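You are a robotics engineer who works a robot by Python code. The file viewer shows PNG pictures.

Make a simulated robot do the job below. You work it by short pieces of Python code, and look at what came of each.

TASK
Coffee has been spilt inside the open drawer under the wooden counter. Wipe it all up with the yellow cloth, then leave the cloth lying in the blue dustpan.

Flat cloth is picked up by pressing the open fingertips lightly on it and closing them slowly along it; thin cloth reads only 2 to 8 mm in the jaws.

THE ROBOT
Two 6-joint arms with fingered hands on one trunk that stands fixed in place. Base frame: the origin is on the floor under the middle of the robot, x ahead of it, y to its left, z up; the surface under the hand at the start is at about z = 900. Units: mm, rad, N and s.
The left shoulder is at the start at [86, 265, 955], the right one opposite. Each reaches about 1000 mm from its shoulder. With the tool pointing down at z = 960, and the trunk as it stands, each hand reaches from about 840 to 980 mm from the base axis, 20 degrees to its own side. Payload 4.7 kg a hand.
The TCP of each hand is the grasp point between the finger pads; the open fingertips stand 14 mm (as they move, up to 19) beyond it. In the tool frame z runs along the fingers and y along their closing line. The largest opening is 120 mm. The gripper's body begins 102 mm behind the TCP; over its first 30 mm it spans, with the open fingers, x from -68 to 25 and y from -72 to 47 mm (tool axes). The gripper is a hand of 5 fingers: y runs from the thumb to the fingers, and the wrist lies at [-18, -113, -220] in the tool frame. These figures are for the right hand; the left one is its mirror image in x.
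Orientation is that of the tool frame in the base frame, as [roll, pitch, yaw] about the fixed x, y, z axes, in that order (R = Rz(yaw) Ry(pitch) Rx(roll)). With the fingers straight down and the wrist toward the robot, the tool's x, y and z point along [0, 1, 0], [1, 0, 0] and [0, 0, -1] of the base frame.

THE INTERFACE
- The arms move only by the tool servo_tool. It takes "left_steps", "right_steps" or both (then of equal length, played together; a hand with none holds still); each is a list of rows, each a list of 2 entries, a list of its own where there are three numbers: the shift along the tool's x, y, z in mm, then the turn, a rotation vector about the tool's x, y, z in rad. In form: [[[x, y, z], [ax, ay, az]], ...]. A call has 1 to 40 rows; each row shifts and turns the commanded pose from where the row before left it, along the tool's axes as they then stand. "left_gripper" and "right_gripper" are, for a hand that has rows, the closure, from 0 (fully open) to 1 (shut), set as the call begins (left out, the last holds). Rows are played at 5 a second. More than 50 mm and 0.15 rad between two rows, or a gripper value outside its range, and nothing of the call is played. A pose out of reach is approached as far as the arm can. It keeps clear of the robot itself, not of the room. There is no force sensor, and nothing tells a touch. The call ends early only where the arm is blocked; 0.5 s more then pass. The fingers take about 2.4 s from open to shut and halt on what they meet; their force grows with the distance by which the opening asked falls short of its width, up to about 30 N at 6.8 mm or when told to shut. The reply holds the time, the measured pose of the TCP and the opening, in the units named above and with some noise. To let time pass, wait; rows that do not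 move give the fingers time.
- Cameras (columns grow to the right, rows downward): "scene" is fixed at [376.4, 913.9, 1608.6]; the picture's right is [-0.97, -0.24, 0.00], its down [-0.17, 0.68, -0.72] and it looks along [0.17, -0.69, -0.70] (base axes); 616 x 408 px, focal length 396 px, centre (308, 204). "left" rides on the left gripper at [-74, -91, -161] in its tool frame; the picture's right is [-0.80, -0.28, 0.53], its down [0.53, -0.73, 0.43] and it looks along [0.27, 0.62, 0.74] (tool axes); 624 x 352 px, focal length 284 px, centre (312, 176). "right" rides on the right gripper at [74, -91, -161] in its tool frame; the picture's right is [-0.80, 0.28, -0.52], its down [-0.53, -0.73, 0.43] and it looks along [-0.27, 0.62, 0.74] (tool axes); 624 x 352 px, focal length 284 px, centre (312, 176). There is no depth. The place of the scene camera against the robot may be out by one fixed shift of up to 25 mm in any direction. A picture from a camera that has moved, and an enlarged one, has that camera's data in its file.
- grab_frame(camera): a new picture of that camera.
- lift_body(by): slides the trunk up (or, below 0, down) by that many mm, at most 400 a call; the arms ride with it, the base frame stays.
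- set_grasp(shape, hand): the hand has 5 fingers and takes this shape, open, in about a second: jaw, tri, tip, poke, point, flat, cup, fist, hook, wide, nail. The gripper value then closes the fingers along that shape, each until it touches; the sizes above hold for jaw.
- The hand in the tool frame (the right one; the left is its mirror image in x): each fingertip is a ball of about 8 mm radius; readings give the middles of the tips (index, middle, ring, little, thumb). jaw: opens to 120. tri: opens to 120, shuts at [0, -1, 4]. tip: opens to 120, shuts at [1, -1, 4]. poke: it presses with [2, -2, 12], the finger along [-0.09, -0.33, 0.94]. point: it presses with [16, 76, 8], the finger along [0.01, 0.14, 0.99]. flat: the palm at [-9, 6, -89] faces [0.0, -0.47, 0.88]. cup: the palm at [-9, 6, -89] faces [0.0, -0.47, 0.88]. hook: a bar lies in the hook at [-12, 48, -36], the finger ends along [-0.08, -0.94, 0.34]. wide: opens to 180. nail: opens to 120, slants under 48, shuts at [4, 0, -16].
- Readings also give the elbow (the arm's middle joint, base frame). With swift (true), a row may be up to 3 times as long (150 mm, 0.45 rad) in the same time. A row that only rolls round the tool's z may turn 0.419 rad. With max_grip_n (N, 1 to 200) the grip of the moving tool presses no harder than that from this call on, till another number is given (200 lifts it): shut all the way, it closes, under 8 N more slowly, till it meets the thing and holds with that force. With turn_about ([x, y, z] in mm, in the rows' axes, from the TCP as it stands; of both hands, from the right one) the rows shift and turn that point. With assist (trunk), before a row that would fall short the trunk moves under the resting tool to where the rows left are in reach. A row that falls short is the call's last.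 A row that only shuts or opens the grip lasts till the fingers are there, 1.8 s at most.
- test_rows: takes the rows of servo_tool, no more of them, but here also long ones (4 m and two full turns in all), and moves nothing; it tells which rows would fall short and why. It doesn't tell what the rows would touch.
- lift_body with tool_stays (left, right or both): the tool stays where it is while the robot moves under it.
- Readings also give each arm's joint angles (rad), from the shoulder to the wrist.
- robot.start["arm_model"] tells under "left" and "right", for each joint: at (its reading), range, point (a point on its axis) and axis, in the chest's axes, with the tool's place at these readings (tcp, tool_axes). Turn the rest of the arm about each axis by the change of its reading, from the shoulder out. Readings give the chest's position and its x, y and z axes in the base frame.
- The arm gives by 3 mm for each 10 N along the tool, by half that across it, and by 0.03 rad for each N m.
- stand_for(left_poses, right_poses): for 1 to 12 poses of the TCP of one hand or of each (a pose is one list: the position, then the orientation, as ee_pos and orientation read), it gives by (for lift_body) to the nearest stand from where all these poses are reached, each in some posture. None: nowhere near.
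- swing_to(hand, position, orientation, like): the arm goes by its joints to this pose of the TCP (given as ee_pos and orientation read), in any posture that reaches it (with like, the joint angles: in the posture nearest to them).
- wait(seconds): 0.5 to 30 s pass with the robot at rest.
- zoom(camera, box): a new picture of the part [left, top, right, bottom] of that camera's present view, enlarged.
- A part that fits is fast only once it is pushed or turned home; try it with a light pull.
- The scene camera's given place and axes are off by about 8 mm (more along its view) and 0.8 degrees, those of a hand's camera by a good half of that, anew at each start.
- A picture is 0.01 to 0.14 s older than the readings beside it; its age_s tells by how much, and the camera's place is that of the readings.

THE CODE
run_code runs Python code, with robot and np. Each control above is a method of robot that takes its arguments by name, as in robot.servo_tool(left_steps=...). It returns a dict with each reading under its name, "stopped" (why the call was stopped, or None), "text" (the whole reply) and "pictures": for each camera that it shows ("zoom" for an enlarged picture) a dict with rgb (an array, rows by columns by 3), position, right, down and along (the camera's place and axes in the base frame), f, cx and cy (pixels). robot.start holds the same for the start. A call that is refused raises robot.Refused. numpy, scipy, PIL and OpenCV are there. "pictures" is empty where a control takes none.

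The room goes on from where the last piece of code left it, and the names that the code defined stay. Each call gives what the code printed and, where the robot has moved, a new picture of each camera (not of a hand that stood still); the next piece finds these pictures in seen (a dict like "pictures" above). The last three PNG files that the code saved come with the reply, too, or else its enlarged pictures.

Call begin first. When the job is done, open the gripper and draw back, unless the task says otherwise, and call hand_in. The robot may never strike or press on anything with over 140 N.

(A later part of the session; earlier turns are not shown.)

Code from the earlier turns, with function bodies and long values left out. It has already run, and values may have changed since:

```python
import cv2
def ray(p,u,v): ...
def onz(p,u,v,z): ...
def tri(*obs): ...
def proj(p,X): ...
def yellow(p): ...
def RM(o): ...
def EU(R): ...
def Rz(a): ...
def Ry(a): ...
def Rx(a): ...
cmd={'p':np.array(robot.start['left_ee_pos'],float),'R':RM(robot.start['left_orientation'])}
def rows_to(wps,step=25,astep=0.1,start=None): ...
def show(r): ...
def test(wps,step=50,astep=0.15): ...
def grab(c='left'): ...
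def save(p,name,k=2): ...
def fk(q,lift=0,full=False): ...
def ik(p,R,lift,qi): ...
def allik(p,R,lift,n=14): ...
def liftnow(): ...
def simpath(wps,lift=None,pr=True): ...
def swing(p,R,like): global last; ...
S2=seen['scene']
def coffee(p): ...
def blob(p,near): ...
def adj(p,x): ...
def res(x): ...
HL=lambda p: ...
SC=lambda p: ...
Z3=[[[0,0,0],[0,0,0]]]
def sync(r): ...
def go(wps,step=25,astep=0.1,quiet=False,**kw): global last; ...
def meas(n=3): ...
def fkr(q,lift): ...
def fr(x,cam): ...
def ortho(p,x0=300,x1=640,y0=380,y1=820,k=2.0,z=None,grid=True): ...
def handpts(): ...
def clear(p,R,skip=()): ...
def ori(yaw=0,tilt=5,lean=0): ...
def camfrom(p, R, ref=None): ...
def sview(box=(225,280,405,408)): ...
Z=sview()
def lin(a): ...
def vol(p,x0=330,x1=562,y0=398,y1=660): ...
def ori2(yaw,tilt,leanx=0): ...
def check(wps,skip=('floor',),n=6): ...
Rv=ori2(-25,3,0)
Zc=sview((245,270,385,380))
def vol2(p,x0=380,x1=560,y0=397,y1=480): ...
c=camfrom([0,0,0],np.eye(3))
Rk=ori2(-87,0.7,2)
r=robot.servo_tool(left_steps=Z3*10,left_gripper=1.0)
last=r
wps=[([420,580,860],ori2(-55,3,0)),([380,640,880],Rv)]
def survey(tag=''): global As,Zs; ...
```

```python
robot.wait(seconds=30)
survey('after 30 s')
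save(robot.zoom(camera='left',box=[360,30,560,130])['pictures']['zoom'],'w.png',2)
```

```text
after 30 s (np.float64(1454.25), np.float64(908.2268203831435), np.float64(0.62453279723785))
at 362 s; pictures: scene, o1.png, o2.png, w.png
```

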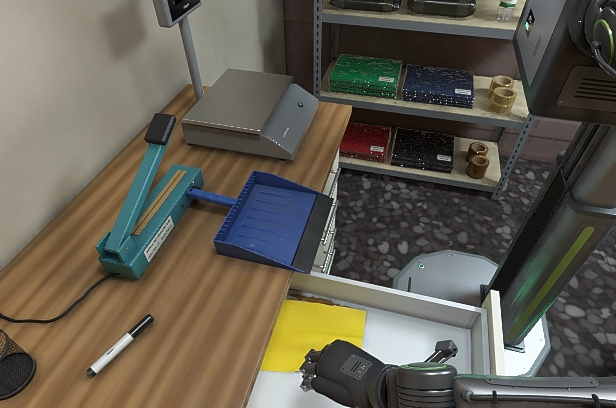

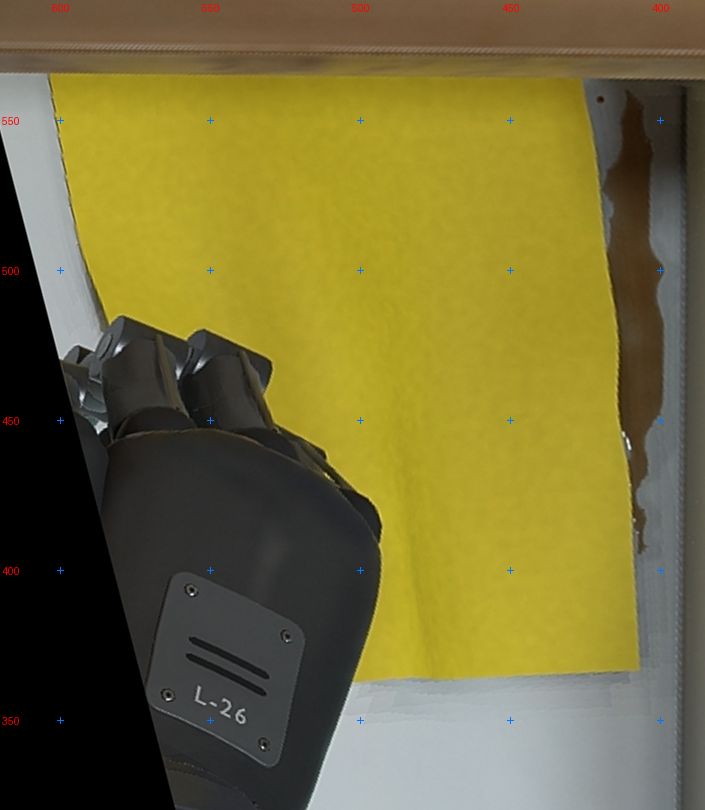

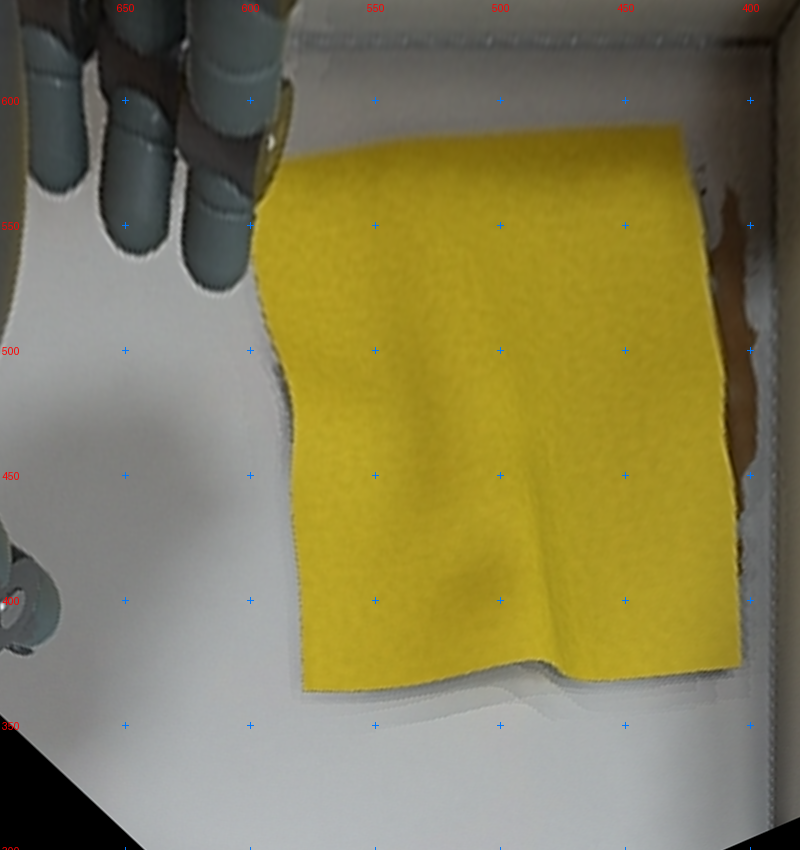

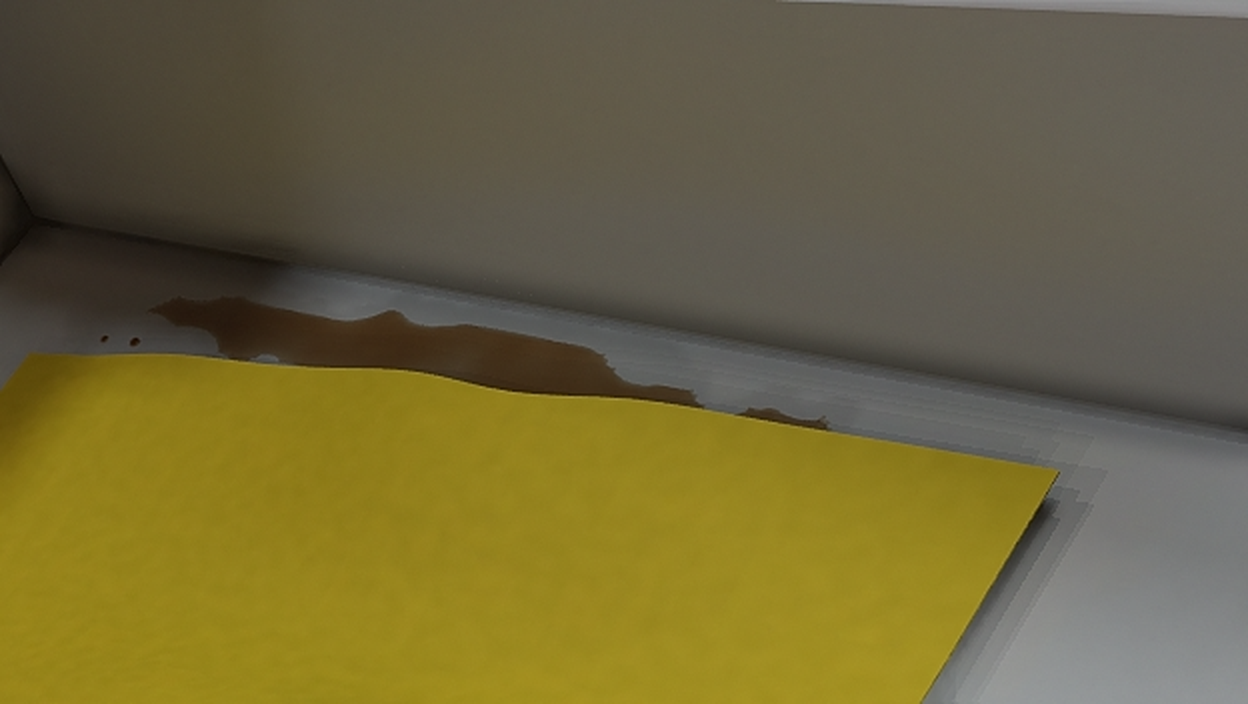

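```python
def handpts():
    P=[]
    for x in (-25,0,25,50,68):
        for y in (-72,-30,10,44):
            for z in (-102,-132): P.append((x,y if x<60 or y<40 else 30,z,0,'body'))
    for x in (-8,13,33): P+= [(x,32,-87,12,'fing'),(x,35,-60,11,'fing'),(x,35,-31,10,'fing'),(x,20,-5,9,'fing')]
    P+=[(53,26,-90,12,'lit'),(53,30,-55,10,'lit'),(52,18,-28,9,'lit')]
    P+=[(0,-45,-60,22,'thumb'),(0,-22,-18,11,'thumb'),(18,-40,-160,45,'back'),(18,-80,-190,45,'back'),(18,-113,-220,62,'wrist'),(-74,-91,-161,28,'cam'),(-55,-105,-195,18,'cam')]
    return P
HP=handpts()
def lowest(R,F):
    F=np.array(F);return ((R@F.T)[2]-8)
Fshut=[[-8.1,5.5,4.5],[15.5,-0.6,4.2],[31,1.6,.9],[50.8,4.2,-13.3],[.7,-2.3,2.6]]
Rt=ori2(-85,25,3)
print(lowest(Rt,Fshut),lowest(Rk,Fshut))
wps=[([420,560,850],ori2(-55,10,1)),([445,450,810],Rt),([445,428,790],Rt),([445,428,771],Rt),([445,412,771],Rt)];check(wps);simpath(wps[1:3])
```

```text
[-10.1 -11.2  -6.5   8.5 -11.3] [-12.7 -11.7  -7.8   7.1 -10.6]
clearance {'lip': (5, 'lit'), 'counter': (30, 'body'), 'rwall': (-10, 'fing')}
[396. 592. 862.] e 0.0 q [-0.3, 1.04, 0.0, 1.52, 1.87, -0.85, -1.25] elbow [   1.  633. 1177.] wrist [ 300.  704. 1063.]
[412. 545. 845.] e 0.0 q [-0.18, 0.93, 0.0, 1.4, 1.91, -1.1, -1.51] elbow [  38.  608. 1133.] wrist [ 337.  693. 1029.]
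[429. 498. 828.] e 0.0 q [-0.04, 0.81, 0.0, 1.26, 1.87, -1.35, -1.72] elbow [  87.  578. 1095.] wrist [383. 675. 995.]
[445. 450. 810.] e 0.0 q [0.11, 0.7, 0.0, 1.1, 1.79, -1.59, -1.93] elbow [ 147.  541. 1069.] wrist [438. 647. 962.]
[445. 444. 805.] e 0.0 q [0.11, 0.69, 0.0, 1.1, 1.78, -1.59, -1.94] elbow [ 147.  537. 1065.] wrist [438. 641. 957.]
[445. 439. 800.] e 0.0 q [0.11, 0.68, 0.0, 1.09, 1.77, -1.58, -1.94] elbow [ 147.  533. 1062.] wrist [438. 636. 952.]
[445. 434. 795.] e 0.0 q [0.11, 0.66, 0.0, 1.09, 1.76, -1.58, -1.94] elbow [ 147.  529. 1059.] wrist [438. 630. 947.]
[445. 428. 790.] e 0.0 q [0.11, 0.65, 0.0, 1.09, 1.75, -1.57, -1.95] elbow [ 147.  525. 1055.] wrist [438. 625. 942.]
at 362 s; pictures: none, as the robot has not moved
```

```python
def rot_about(c,ang,n=4,p=None,R=None):
    p=cmd['p'] if p is None else np.array(p,float);R=cmd['R'] if R is None else R
    c=np.array([c[0],c[1],p[2]]);return [(c+Rz(a)@(p-c),Rz(a)@R) for a in np.linspace(0,ang,n+1)[1:]]
Ra=ori2(5,0.9,0)
wps=[([420,560,850],ori2(-10,1,0)),([448,497,810],Ra),([448,497,785],Ra)];check(wps)
go(wps,step=10,astep=0.06)
go([([448,497,772],Ra)],step=2)
wps=rot_about((560,425),-11);check(wps)
go(wps,step=1.5,astep=0.015)
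def look(x0=300,x1=640,y0=380,y1=700):
    global As
    As=HL(grab());ortho(As,x0=x0,x1=x1,y0=y0,y1=y1,k=2.5).save('o2.png')
look();ortho(sview((245,270,385,380)),x0=320,x1=590,y0=385,y1=620,k=3).save('o1.png')
```

```text
clearance {}
t 366.3 pos [447.5 494.6 790.6] err [-0.5 -2.4  5.6] rot err mrad [-7.4  4.5 -3.1] open 72.1 stop None elbow [0.9, 510.8, 1045.7] q [-0.237, 0.609, 0.0, 1.827, 0.48, -0.906, 0.202]
t 368.6 pos [447.4 496.8 777.7] err [-0.6 -0.2  5.7] rot err mrad [-7.4  4.5 -3.1] open 72.1 stop None elbow [1.4, 504.1, 1037.8] q [-0.232, 0.588, 0.0, 1.787, 0.48, -0.876, 0.175]
clearance {'counter': (25, 'body')}
t 373.3 pos [465.2 515.7 777.4] err [ 1.4 -1.3  5.4] rot err mrad [-4.5  4.6 -4.1] open 71.8 stop None elbow [24.2, 530.3, 1053.4] q [-0.182, 0.661, 0.0, 1.676, 0.742, -0.824, -0.133]
at 374 s; pictures: scene, left, o2.png, o1.png
```

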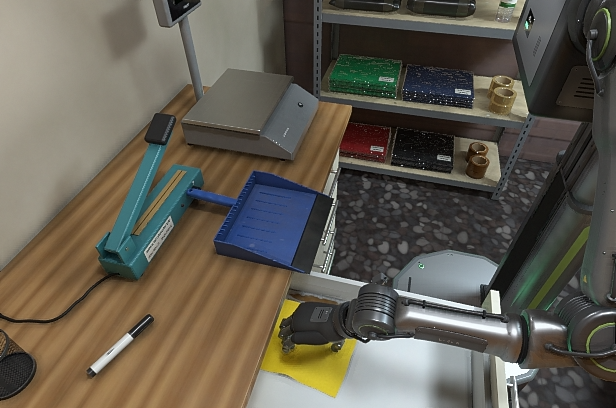

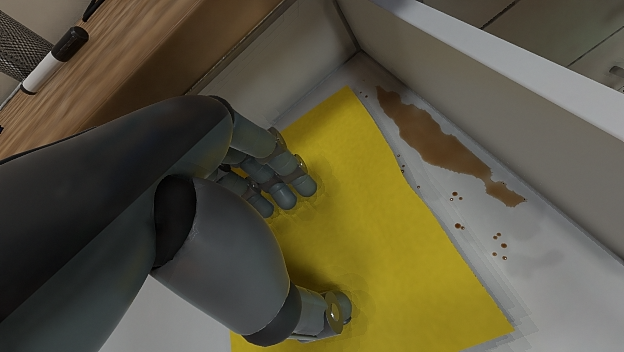

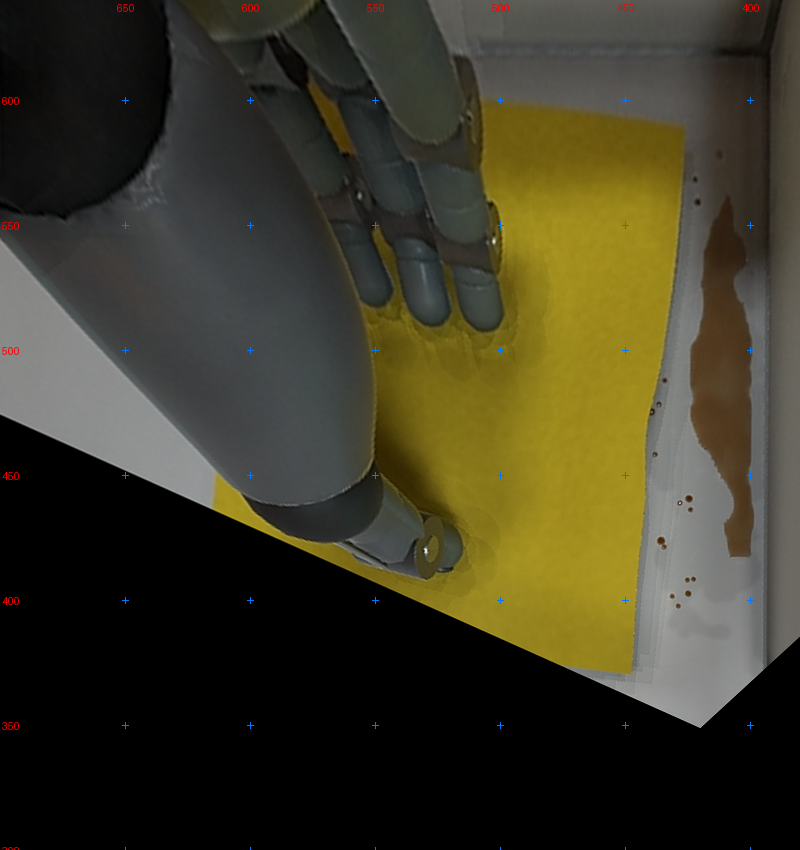

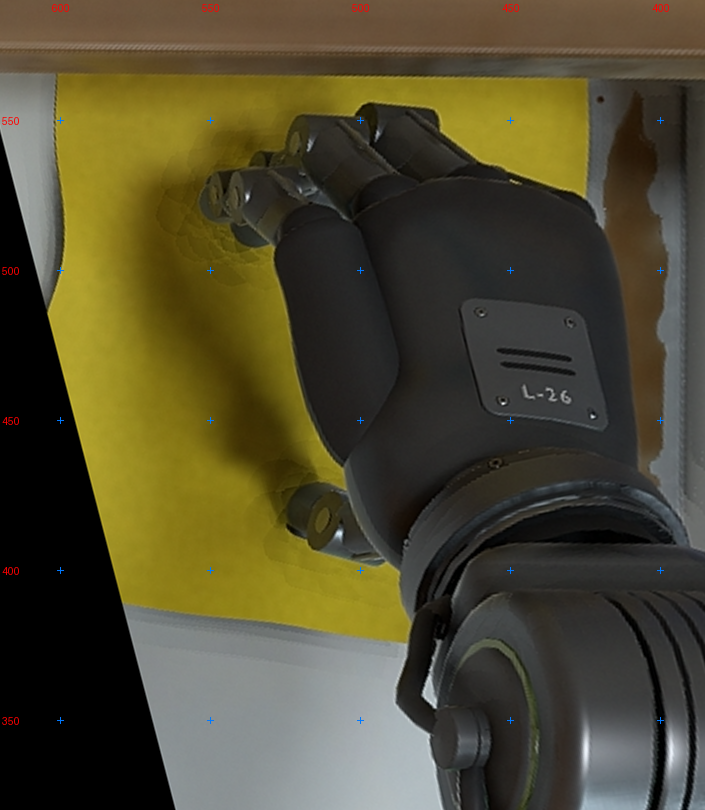

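```python
Rb=ori2(-5,0.9,0)
go([([464,517,795],Rb)],step=4)
wps=[([440,452,795],Rb),([440,452,772],Rb),([438,428,772],Rb)];check(wps)
go(wps[:1],step=8)
go(wps[1:2],step=2)
save(grab(),'w0.png')
go(wps[2:],step=1)
look()
```

```text
t 375.7 pos [463.8 516.7 800.1] err [-0.2 -0.3  5.1] rot err mrad [-4.1 -0.5 -4.5] open 71.8 stop None elbow [18.8, 539.2, 1061.7] q [-0.197, 0.695, 0.0, 1.745, 0.719, -0.852, -0.049]
clearance {'counter': (25, 'body'), 'lip': (11, 'body'), 'rwall': (9, 'fing')}
t 378.0 pos [440.1 451.4 801. ] err [ 0.1 -0.6  6. ] rot err mrad [-3.9  1.5 -4.5] open 71.8 stop None elbow [-5.3, 494.0, 1034.3] q [-0.248, 0.567, 0.0, 1.901, 0.553, -0.949, 0.014]
t 380.7 pos [440.4 450.7 776.7] err [ 0.4 -1.3  4.7] rot err mrad [-3.9  1.5 -6.5] open 71.8 stop None elbow [-5.9, 481.1, 1029.3] q [-0.243, 0.534, 0.0, 1.836, 0.553, -0.904, -0.037]
t 386.8 pos [437.9 425.3 777.1] err [-0.1 -2.7  5.1] rot err mrad [-3.9  1.5 -4.5] open 71.8 stop None elbow [-10.0, 458.4, 1016.5] q [-0.246, 0.475, 0.0, 1.873, 0.492, -0.941, -0.033]
at 387 s; pictures: scene, left, w0.png, o2.png
```

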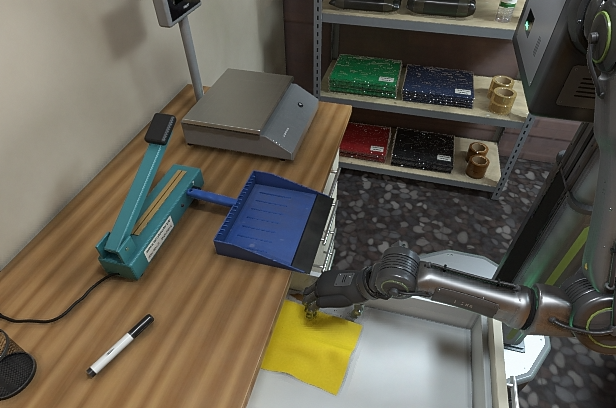

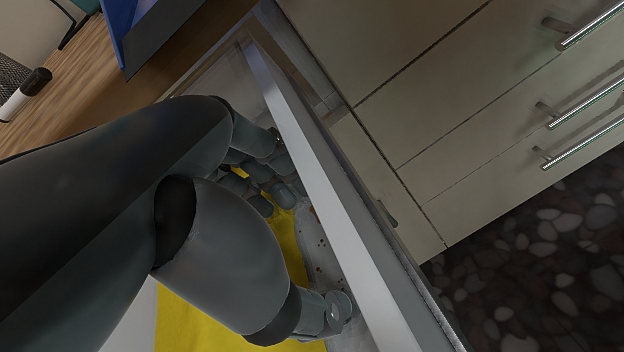

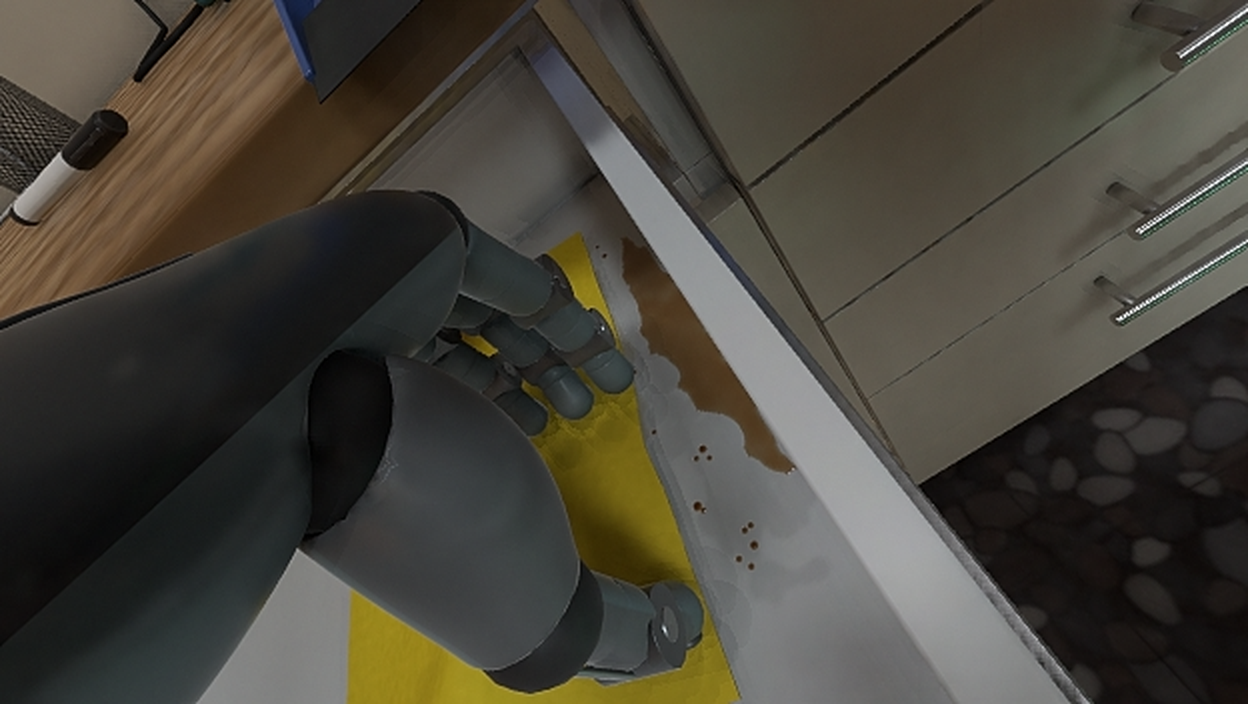

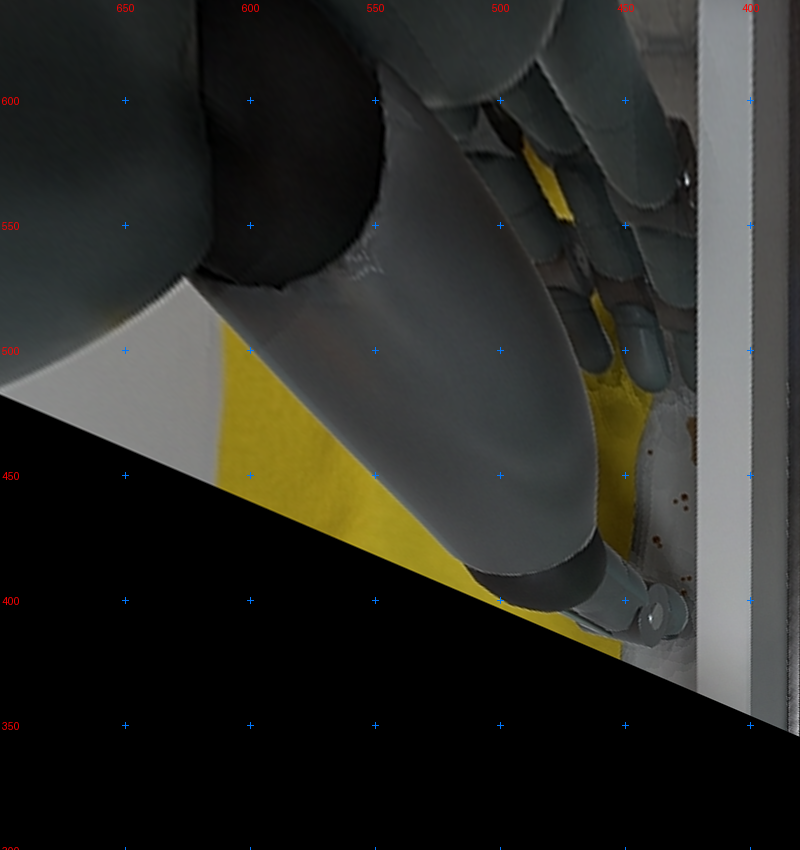

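```python
go([([440,452,800],Rb)],step=4)
def rezero():
    p,F,r=meas(2);e=p-cmd['p'];cmd['p']=p.copy();print('rezero',e)
rezero()
def press(xy,R,depth=3.0,z0=783,zmin=764):
    go([([*xy,z0],R)],step=3,quiet=True)
    p,F,r=meas(1);e0=p[2]-cmd['p'][2];z=z0
    while z>zmin:
        z-=1.5;r=go([([*xy,z],R)],quiet=True);lag=r['left_ee_pos'][2]-z-max(e0,0)
        if lag>depth: 
            p,F,r=meas(1);lag=p[2]-z-max(e0,0)
            if lag>depth: break
    print('press: cmd z',z,'meas',r['left_ee_pos'],'free offset',round(e0,1),'lag',round(lag,1),'open',r['left_opening'])
    return z
wps=[([440,500,810],Rb)];go(wps,step=8)
look()
```

```text
t 389.2 pos [440.3 449.8 803.9] err [ 0.3 -2.2  3.9] rot err mrad [-3.9  1.5 -6.5] open 71.8 stop None elbow [-3.5, 496.8, 1037.5] q [-0.248, 0.574, 0.0, 1.915, 0.553, -0.96, 0.024]
rezero [ 0.1 -1.9  4.4]
t 391.7 pos [441.4 500.7 811.2] err [1.4 0.7 1.2] rot err mrad [-7.9  1.8 -4.5] open 71.8 stop None elbow [-0.2, 541.5, 1065.2] q [-0.251, 0.698, 0.0, 1.841, 0.681, -0.876, 0.009]
at 392 s; pictures: scene, left, o2.png
```

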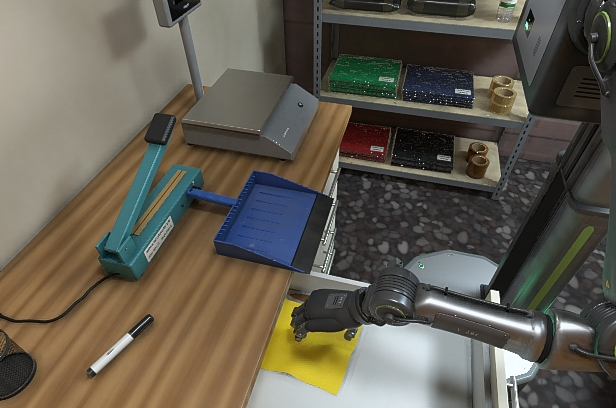

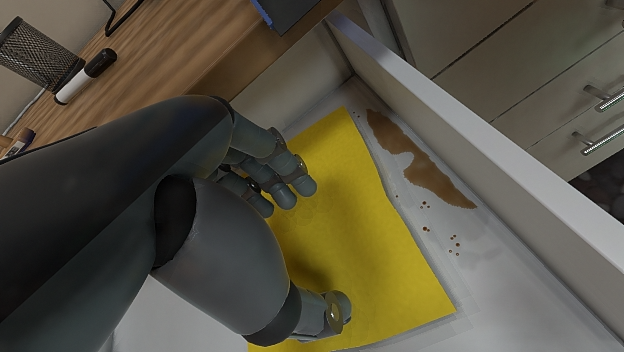

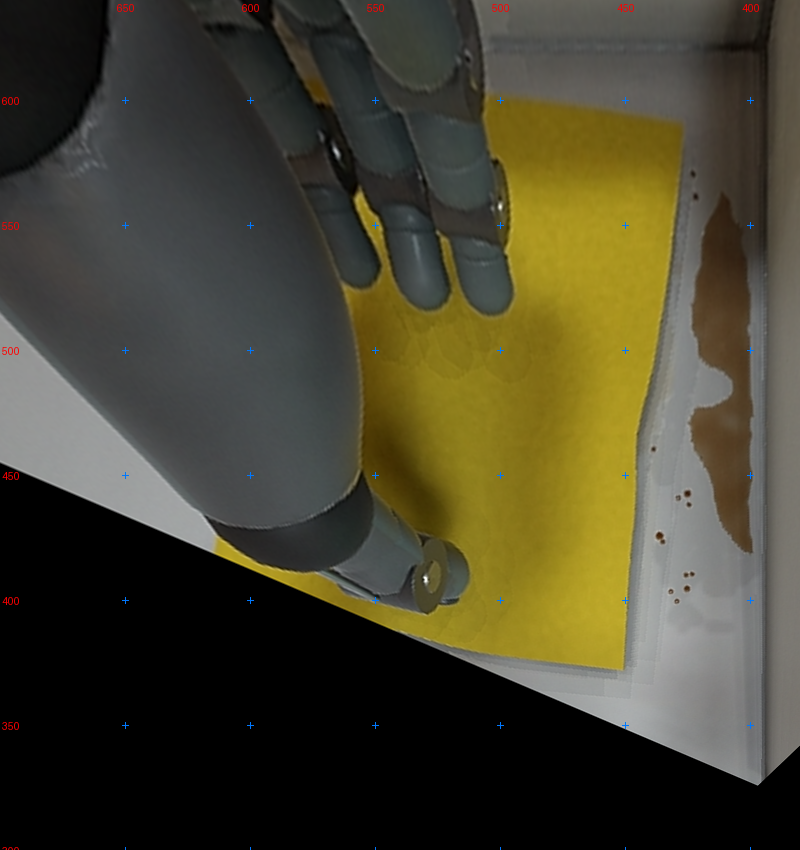

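```python
go([([446,461,795],Rb)],step=8)
zp=press((446,461),Rb,3.5)
save(grab(),'w0.png')
go([([446,430,zp],Rb)],step=1)
print(last['left_fingertips'])
save(grab(),'w1.png')
go([([446,430,795],Rb)],step=4)
go([([440,500,810],Rb)],step=8)
look()
```

```text
t 393.2 pos [446.3 461.6 795.7] err [0.3 0.6 0.7] rot err mrad [-5.9  1.6 -2.5] open 71.8 stop None elbow [1.9, 499.7, 1035.7] q [-0.232, 0.583, 0.0, 1.859, 0.579, -0.927, -0.003]
press: cmd z 769.5 meas [447.2, 461.2, 774.9] free offset 1.7 lag 3.7 open 72.5
t 409.9 pos [448.7 430.2 775.7] err [2.7 0.2 6.2] rot err mrad [-0.1 -0.9 -4.5] open 71.0 stop None elbow [4.4, 459.7, 1013.5] q [-0.222, 0.478, 0.0, 1.847, 0.497, -0.941, -0.042]
[[-7.1, 44.1, 4.1], [13.0, 43.2, 4.7], [32.3, 45.0, 0.5], [51.2, 46.7, -16.0], [-0.1, -45.4, 4.5]]
t 412.9 pos [447.2 430.7 795.2] err [1.2 0.7 0.2] rot err mrad [-5.   0.6 -2.5] open 71.6 stop None elbow [2.4, 474.6, 1020.7] q [-0.229, 0.508, 0.0, 1.908, 0.503, -0.983, 0.005]
t 415.1 pos [441.  499.9 812.1] err [ 1.  -0.1  2.1] rot err mrad [-6.1 -0.3 -5.5] open 71.6 stop None elbow [-2.9, 538.9, 1064.3] q [-0.253, 0.698, 0.0, 1.845, 0.681, -0.876, 0.01]
at 415 s; pictures: scene, w0.png, w1.png, o2.png
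```

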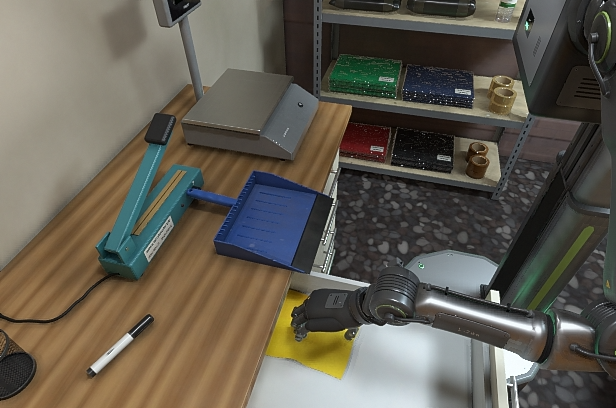

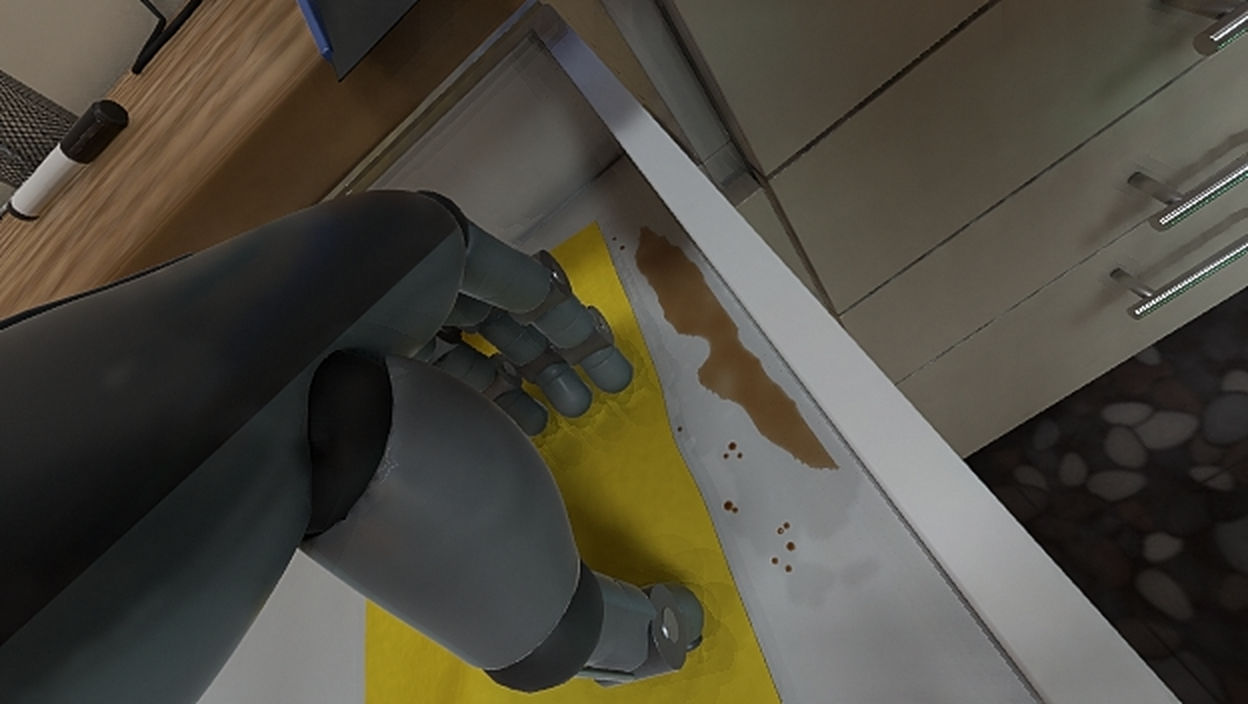

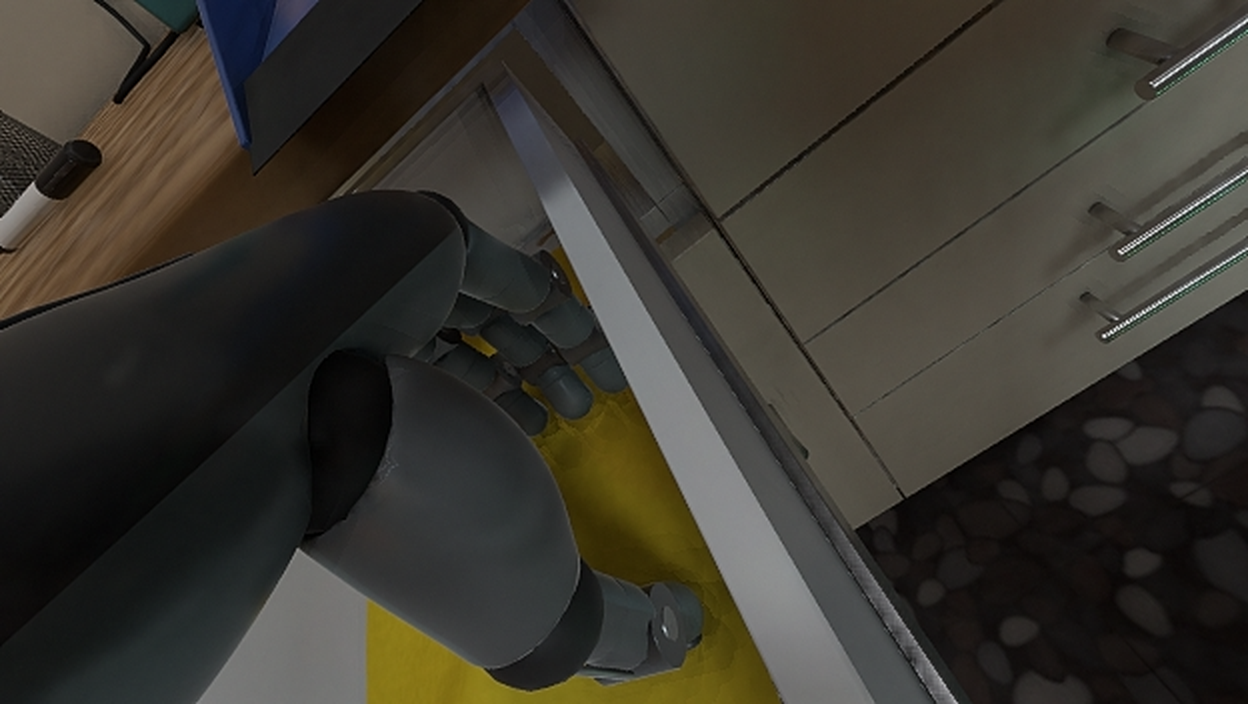

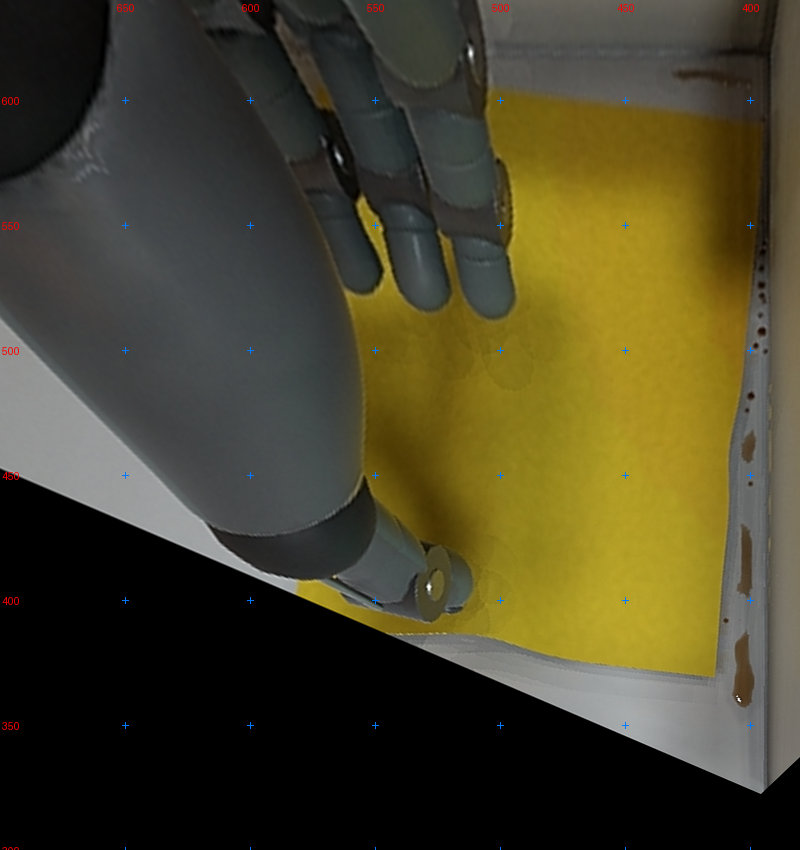

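```python
save(robot.zoom(camera='left',box=[300,40,540,320])['pictures']['zoom'],'w0.png',2)
zp=press((446,480),Rb,3.0)
go([([440,560,zp],Rb)],step=2.5)
go([([440,560,795],Rb)],step=4)
go([([420,600,840],Rb)],step=8)
survey()
```

```text
press: cmd z 771.0 meas [447.6, 480.0, 774.8] free offset -0.4 lag 3.8 open 71.0
t 432.0 pos [443.6 557.4 773.9] err [ 3.6 -2.6  2.9] rot err mrad [-8.9  1.9 -2.5] open 54.8 stop None elbow [10.5, 552.9, 1075.2] q [-0.225, 0.74, 0.0, 1.62, 0.866, -0.735, -0.187]
t 433.8 pos [441.9 560.3 794.1] err [ 1.9  0.3 -0.9] rot err mrad [-5.   0.6 -5.5] open 67.8 stop None elbow [4.6, 565.8, 1088.6] q [-0.241, 0.778, 0.0, 1.677, 0.855, -0.756, -0.127]
t 435.9 pos [422.9 600.4 839.3] err [ 2.9  0.4 -0.7] rot err mrad [-5.   0.6 -4.5] open 69.8 stop None elbow [-11.4, 610.1, 1150.5] q [-0.314, 0.948, 0.0, 1.724, 0.99, -0.7, -0.091]
 (np.float64(324.75), np.float64(172.34865182934885), np.float64(0.5307117839240919))
at 436 s; pictures: scene, left, w0.png, o1.png, o2.png
```

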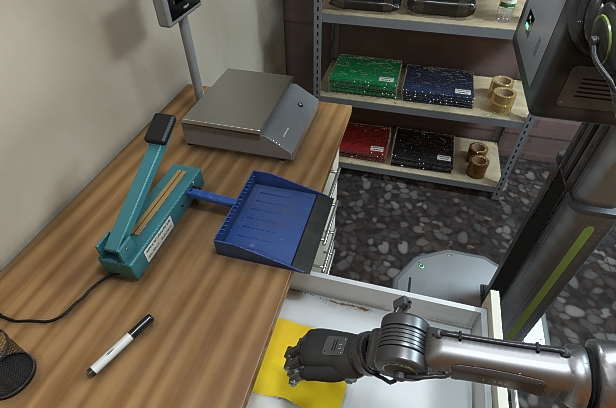

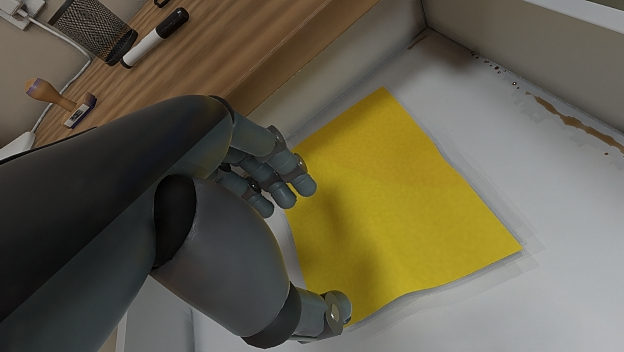

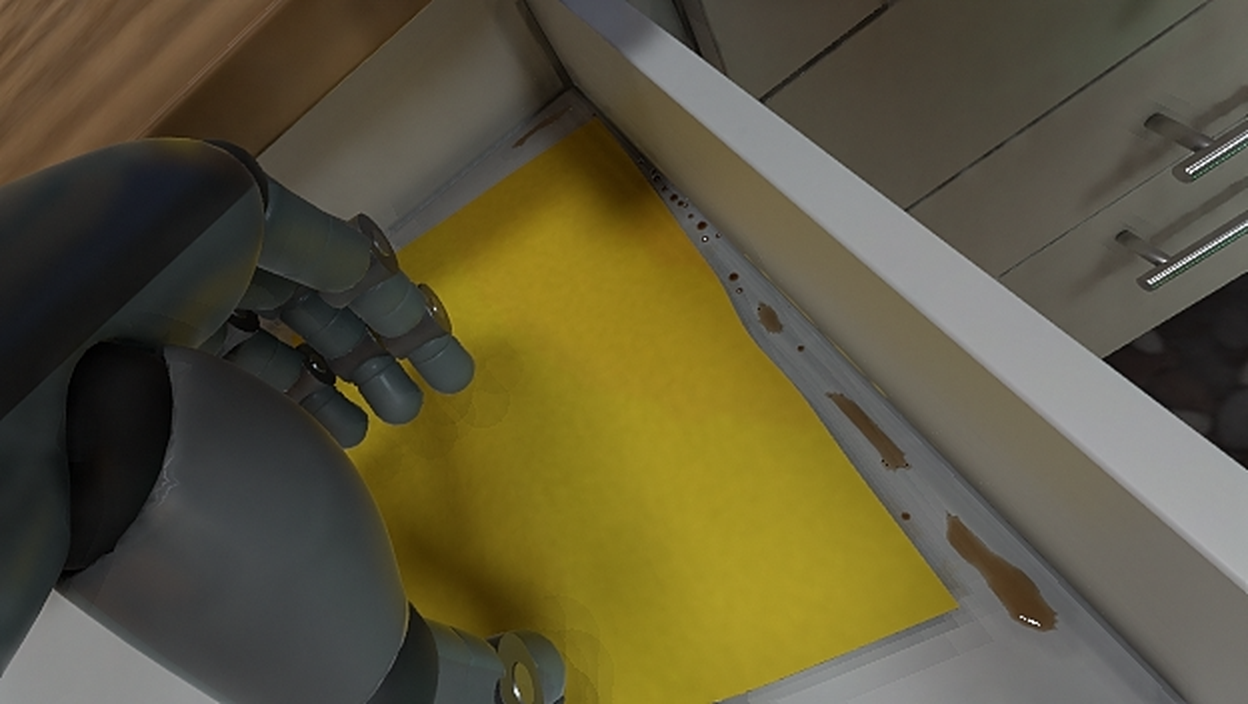

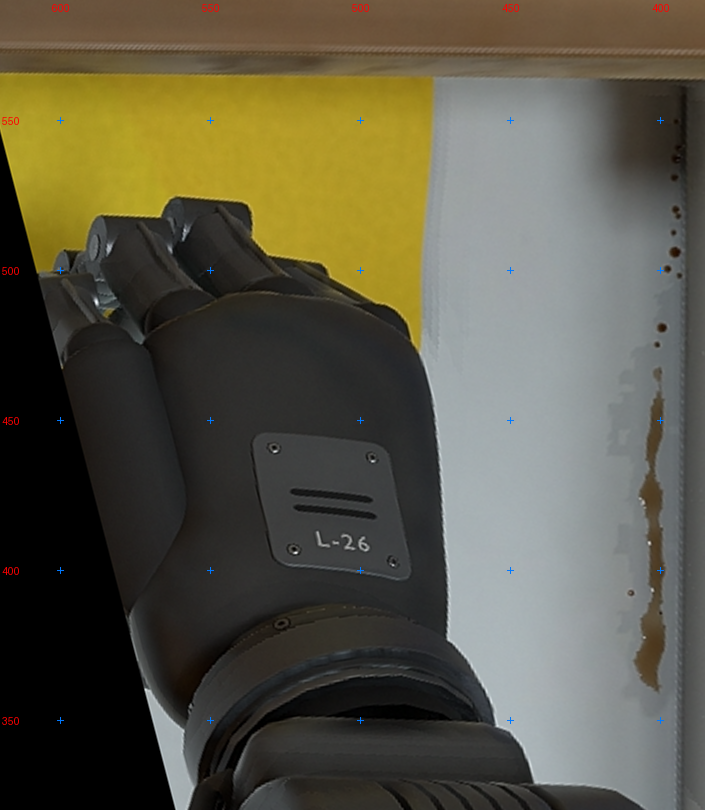

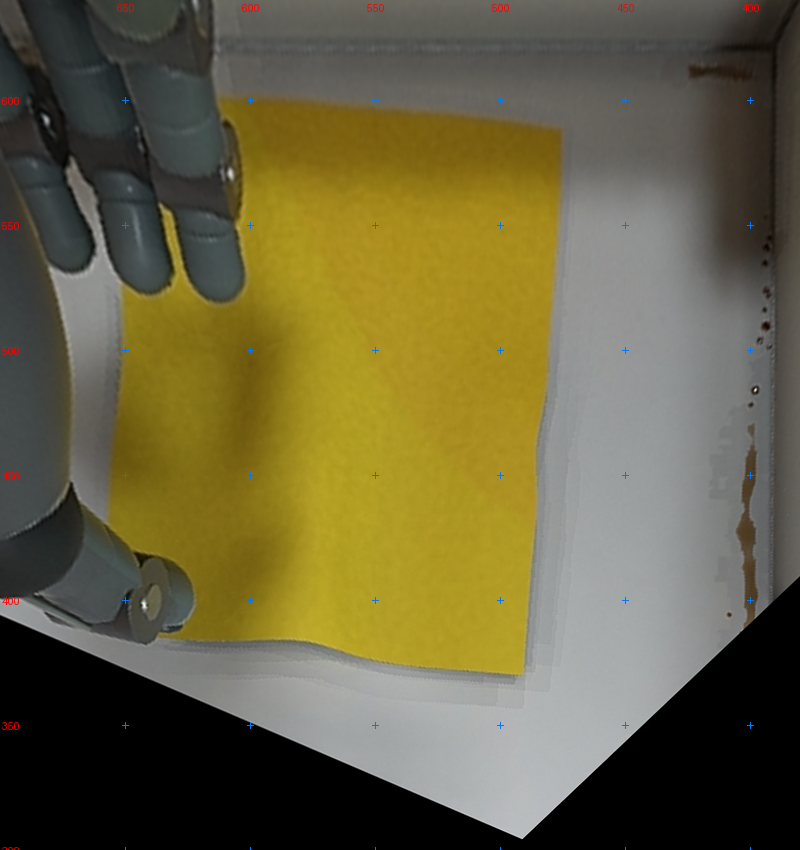

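```python
Rb=ori2(-2,0.9,0)
wps=[([440,512,795],Rb)];check(wps);go(wps,step=8)
zp=press((440,512),Rb,3.2)
Rc=ori2(2,0.9,0)
wps=[([385,470,zp],Rc),([385,440,zp],Rc)];check(wps)
go(wps,step=2.5,astep=0.01)
look(260,600)
wps=[([385,421,zp],Rc)];check(wps)
```

```text
clearance {}
t 438.9 pos [442.2 511.4 796. ] err [ 2.2 -0.6  1. ] rot err mrad [-9.   1.5 -4.9] open 69.8 stop None elbow [-6.5, 534.0, 1063.1] q [-0.25, 0.682, 0.0, 1.791, 0.654, -0.84, 0.037]
press: cmd z 771.0 meas [442.4, 513.1, 775.4] free offset 0.7 lag 3.7 open 71.0
clearance {'rwall': (20, 'thumb')}
t 454.5 pos [388.2 441.1 775.6] err [3.2 1.1 4.6] rot err mrad [ -1.2   8.1 -12.7] open 72.6 stop None elbow [-56.3, 461.3, 1031.8] q [-0.361, 0.49, 0.0, 1.948, 0.407, -0.908, 0.117]
clearance {'rwall': (1, 'thumb')}
at 455 s; pictures: scene, left, o2.png
```

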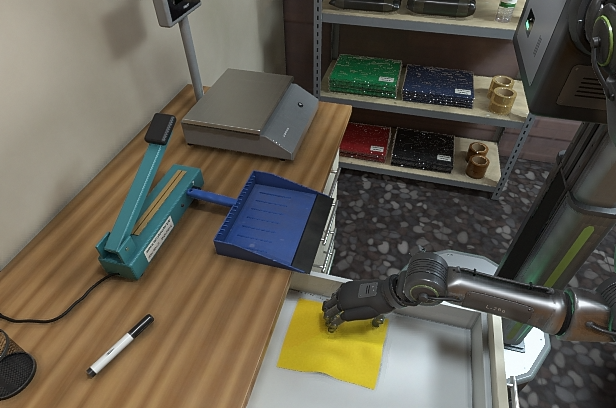

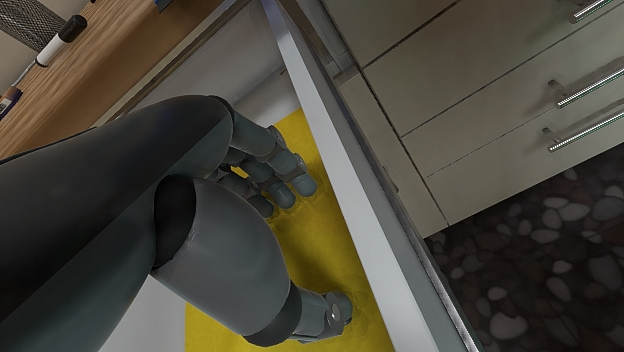

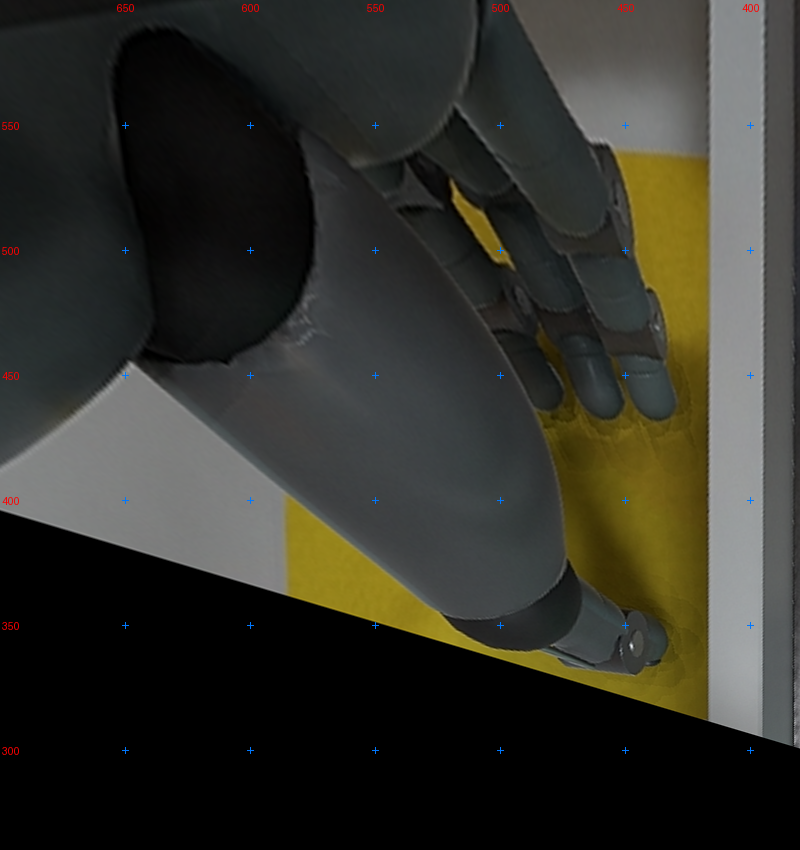

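```python
def sv(name='o1.png'):
    Zs=sview((265,275,415,385));ortho(Zs,x0=260,x1=580,y0=380,y1=600,k=3).save(name);return Zs
sv()
```

```text
at 456 s; pictures: o1.png
```

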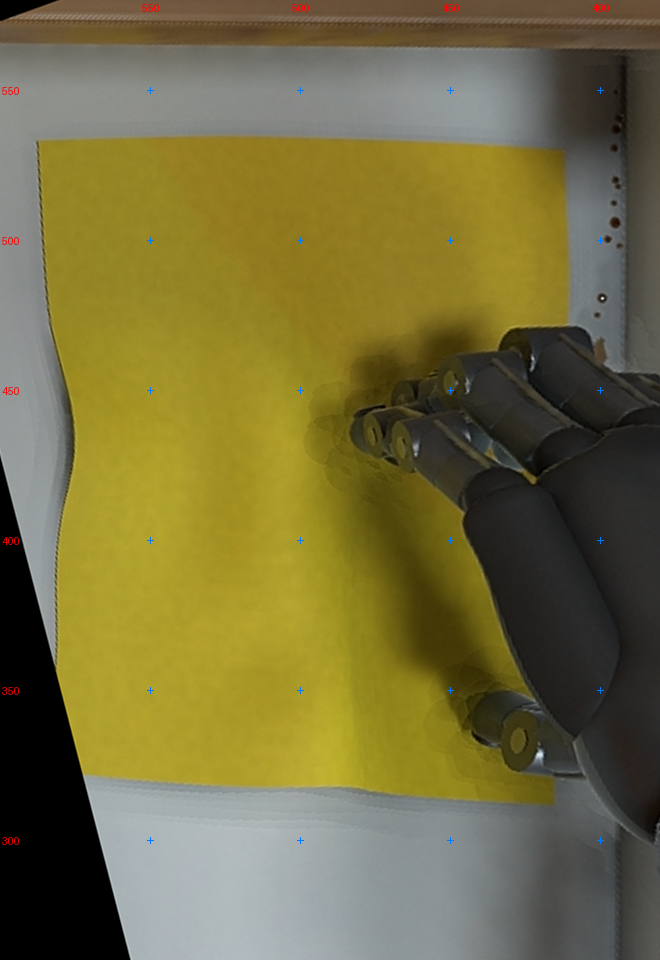

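```python
Rc=ori2(2.8,0.9,0)
go([([385,419,zp],Rc)],step=0.7)
robot.wait(seconds=2)
sv('w0.png')
go([([400,419,zp],Rc),([375,419,zp],Rc),([385,419,zp],Rc)],step=1.5)
go([([385,500,zp],Rc)],step=3)
sv();look(260,640)
```

```text
t 462.6 pos [387.7 419.  775.8] err [2.7 0.  4.8] rot err mrad [ -6.2   3.9 -12.7] open 71.2 stop None elbow [-58.8, 441.7, 1017.9] q [-0.361, 0.431, 0.0, 1.976, 0.354, -0.939, 0.12]
t 472.0 pos [387.7 418.6 776.2] err [ 2.7 -0.4  5.2] rot err mrad [-8.2  4.8 -9.7] open 71.3 stop None elbow [-57.2, 438.6, 1018.8] q [-0.365, 0.428, 0.0, 1.977, 0.351, -0.937, 0.124]
t 477.9 pos [387.6 499.5 775.7] err [ 2.6 -0.5  4.7] rot err mrad [-11.    0.6  -8.7] open 70.3 stop None elbow [-55.4, 512.6, 1059.5] q [-0.368, 0.632, 0.0, 1.855, 0.536, -0.792, 0.138]
at 478 s; pictures: scene, left, w0.png, o1.png, o2.png
```

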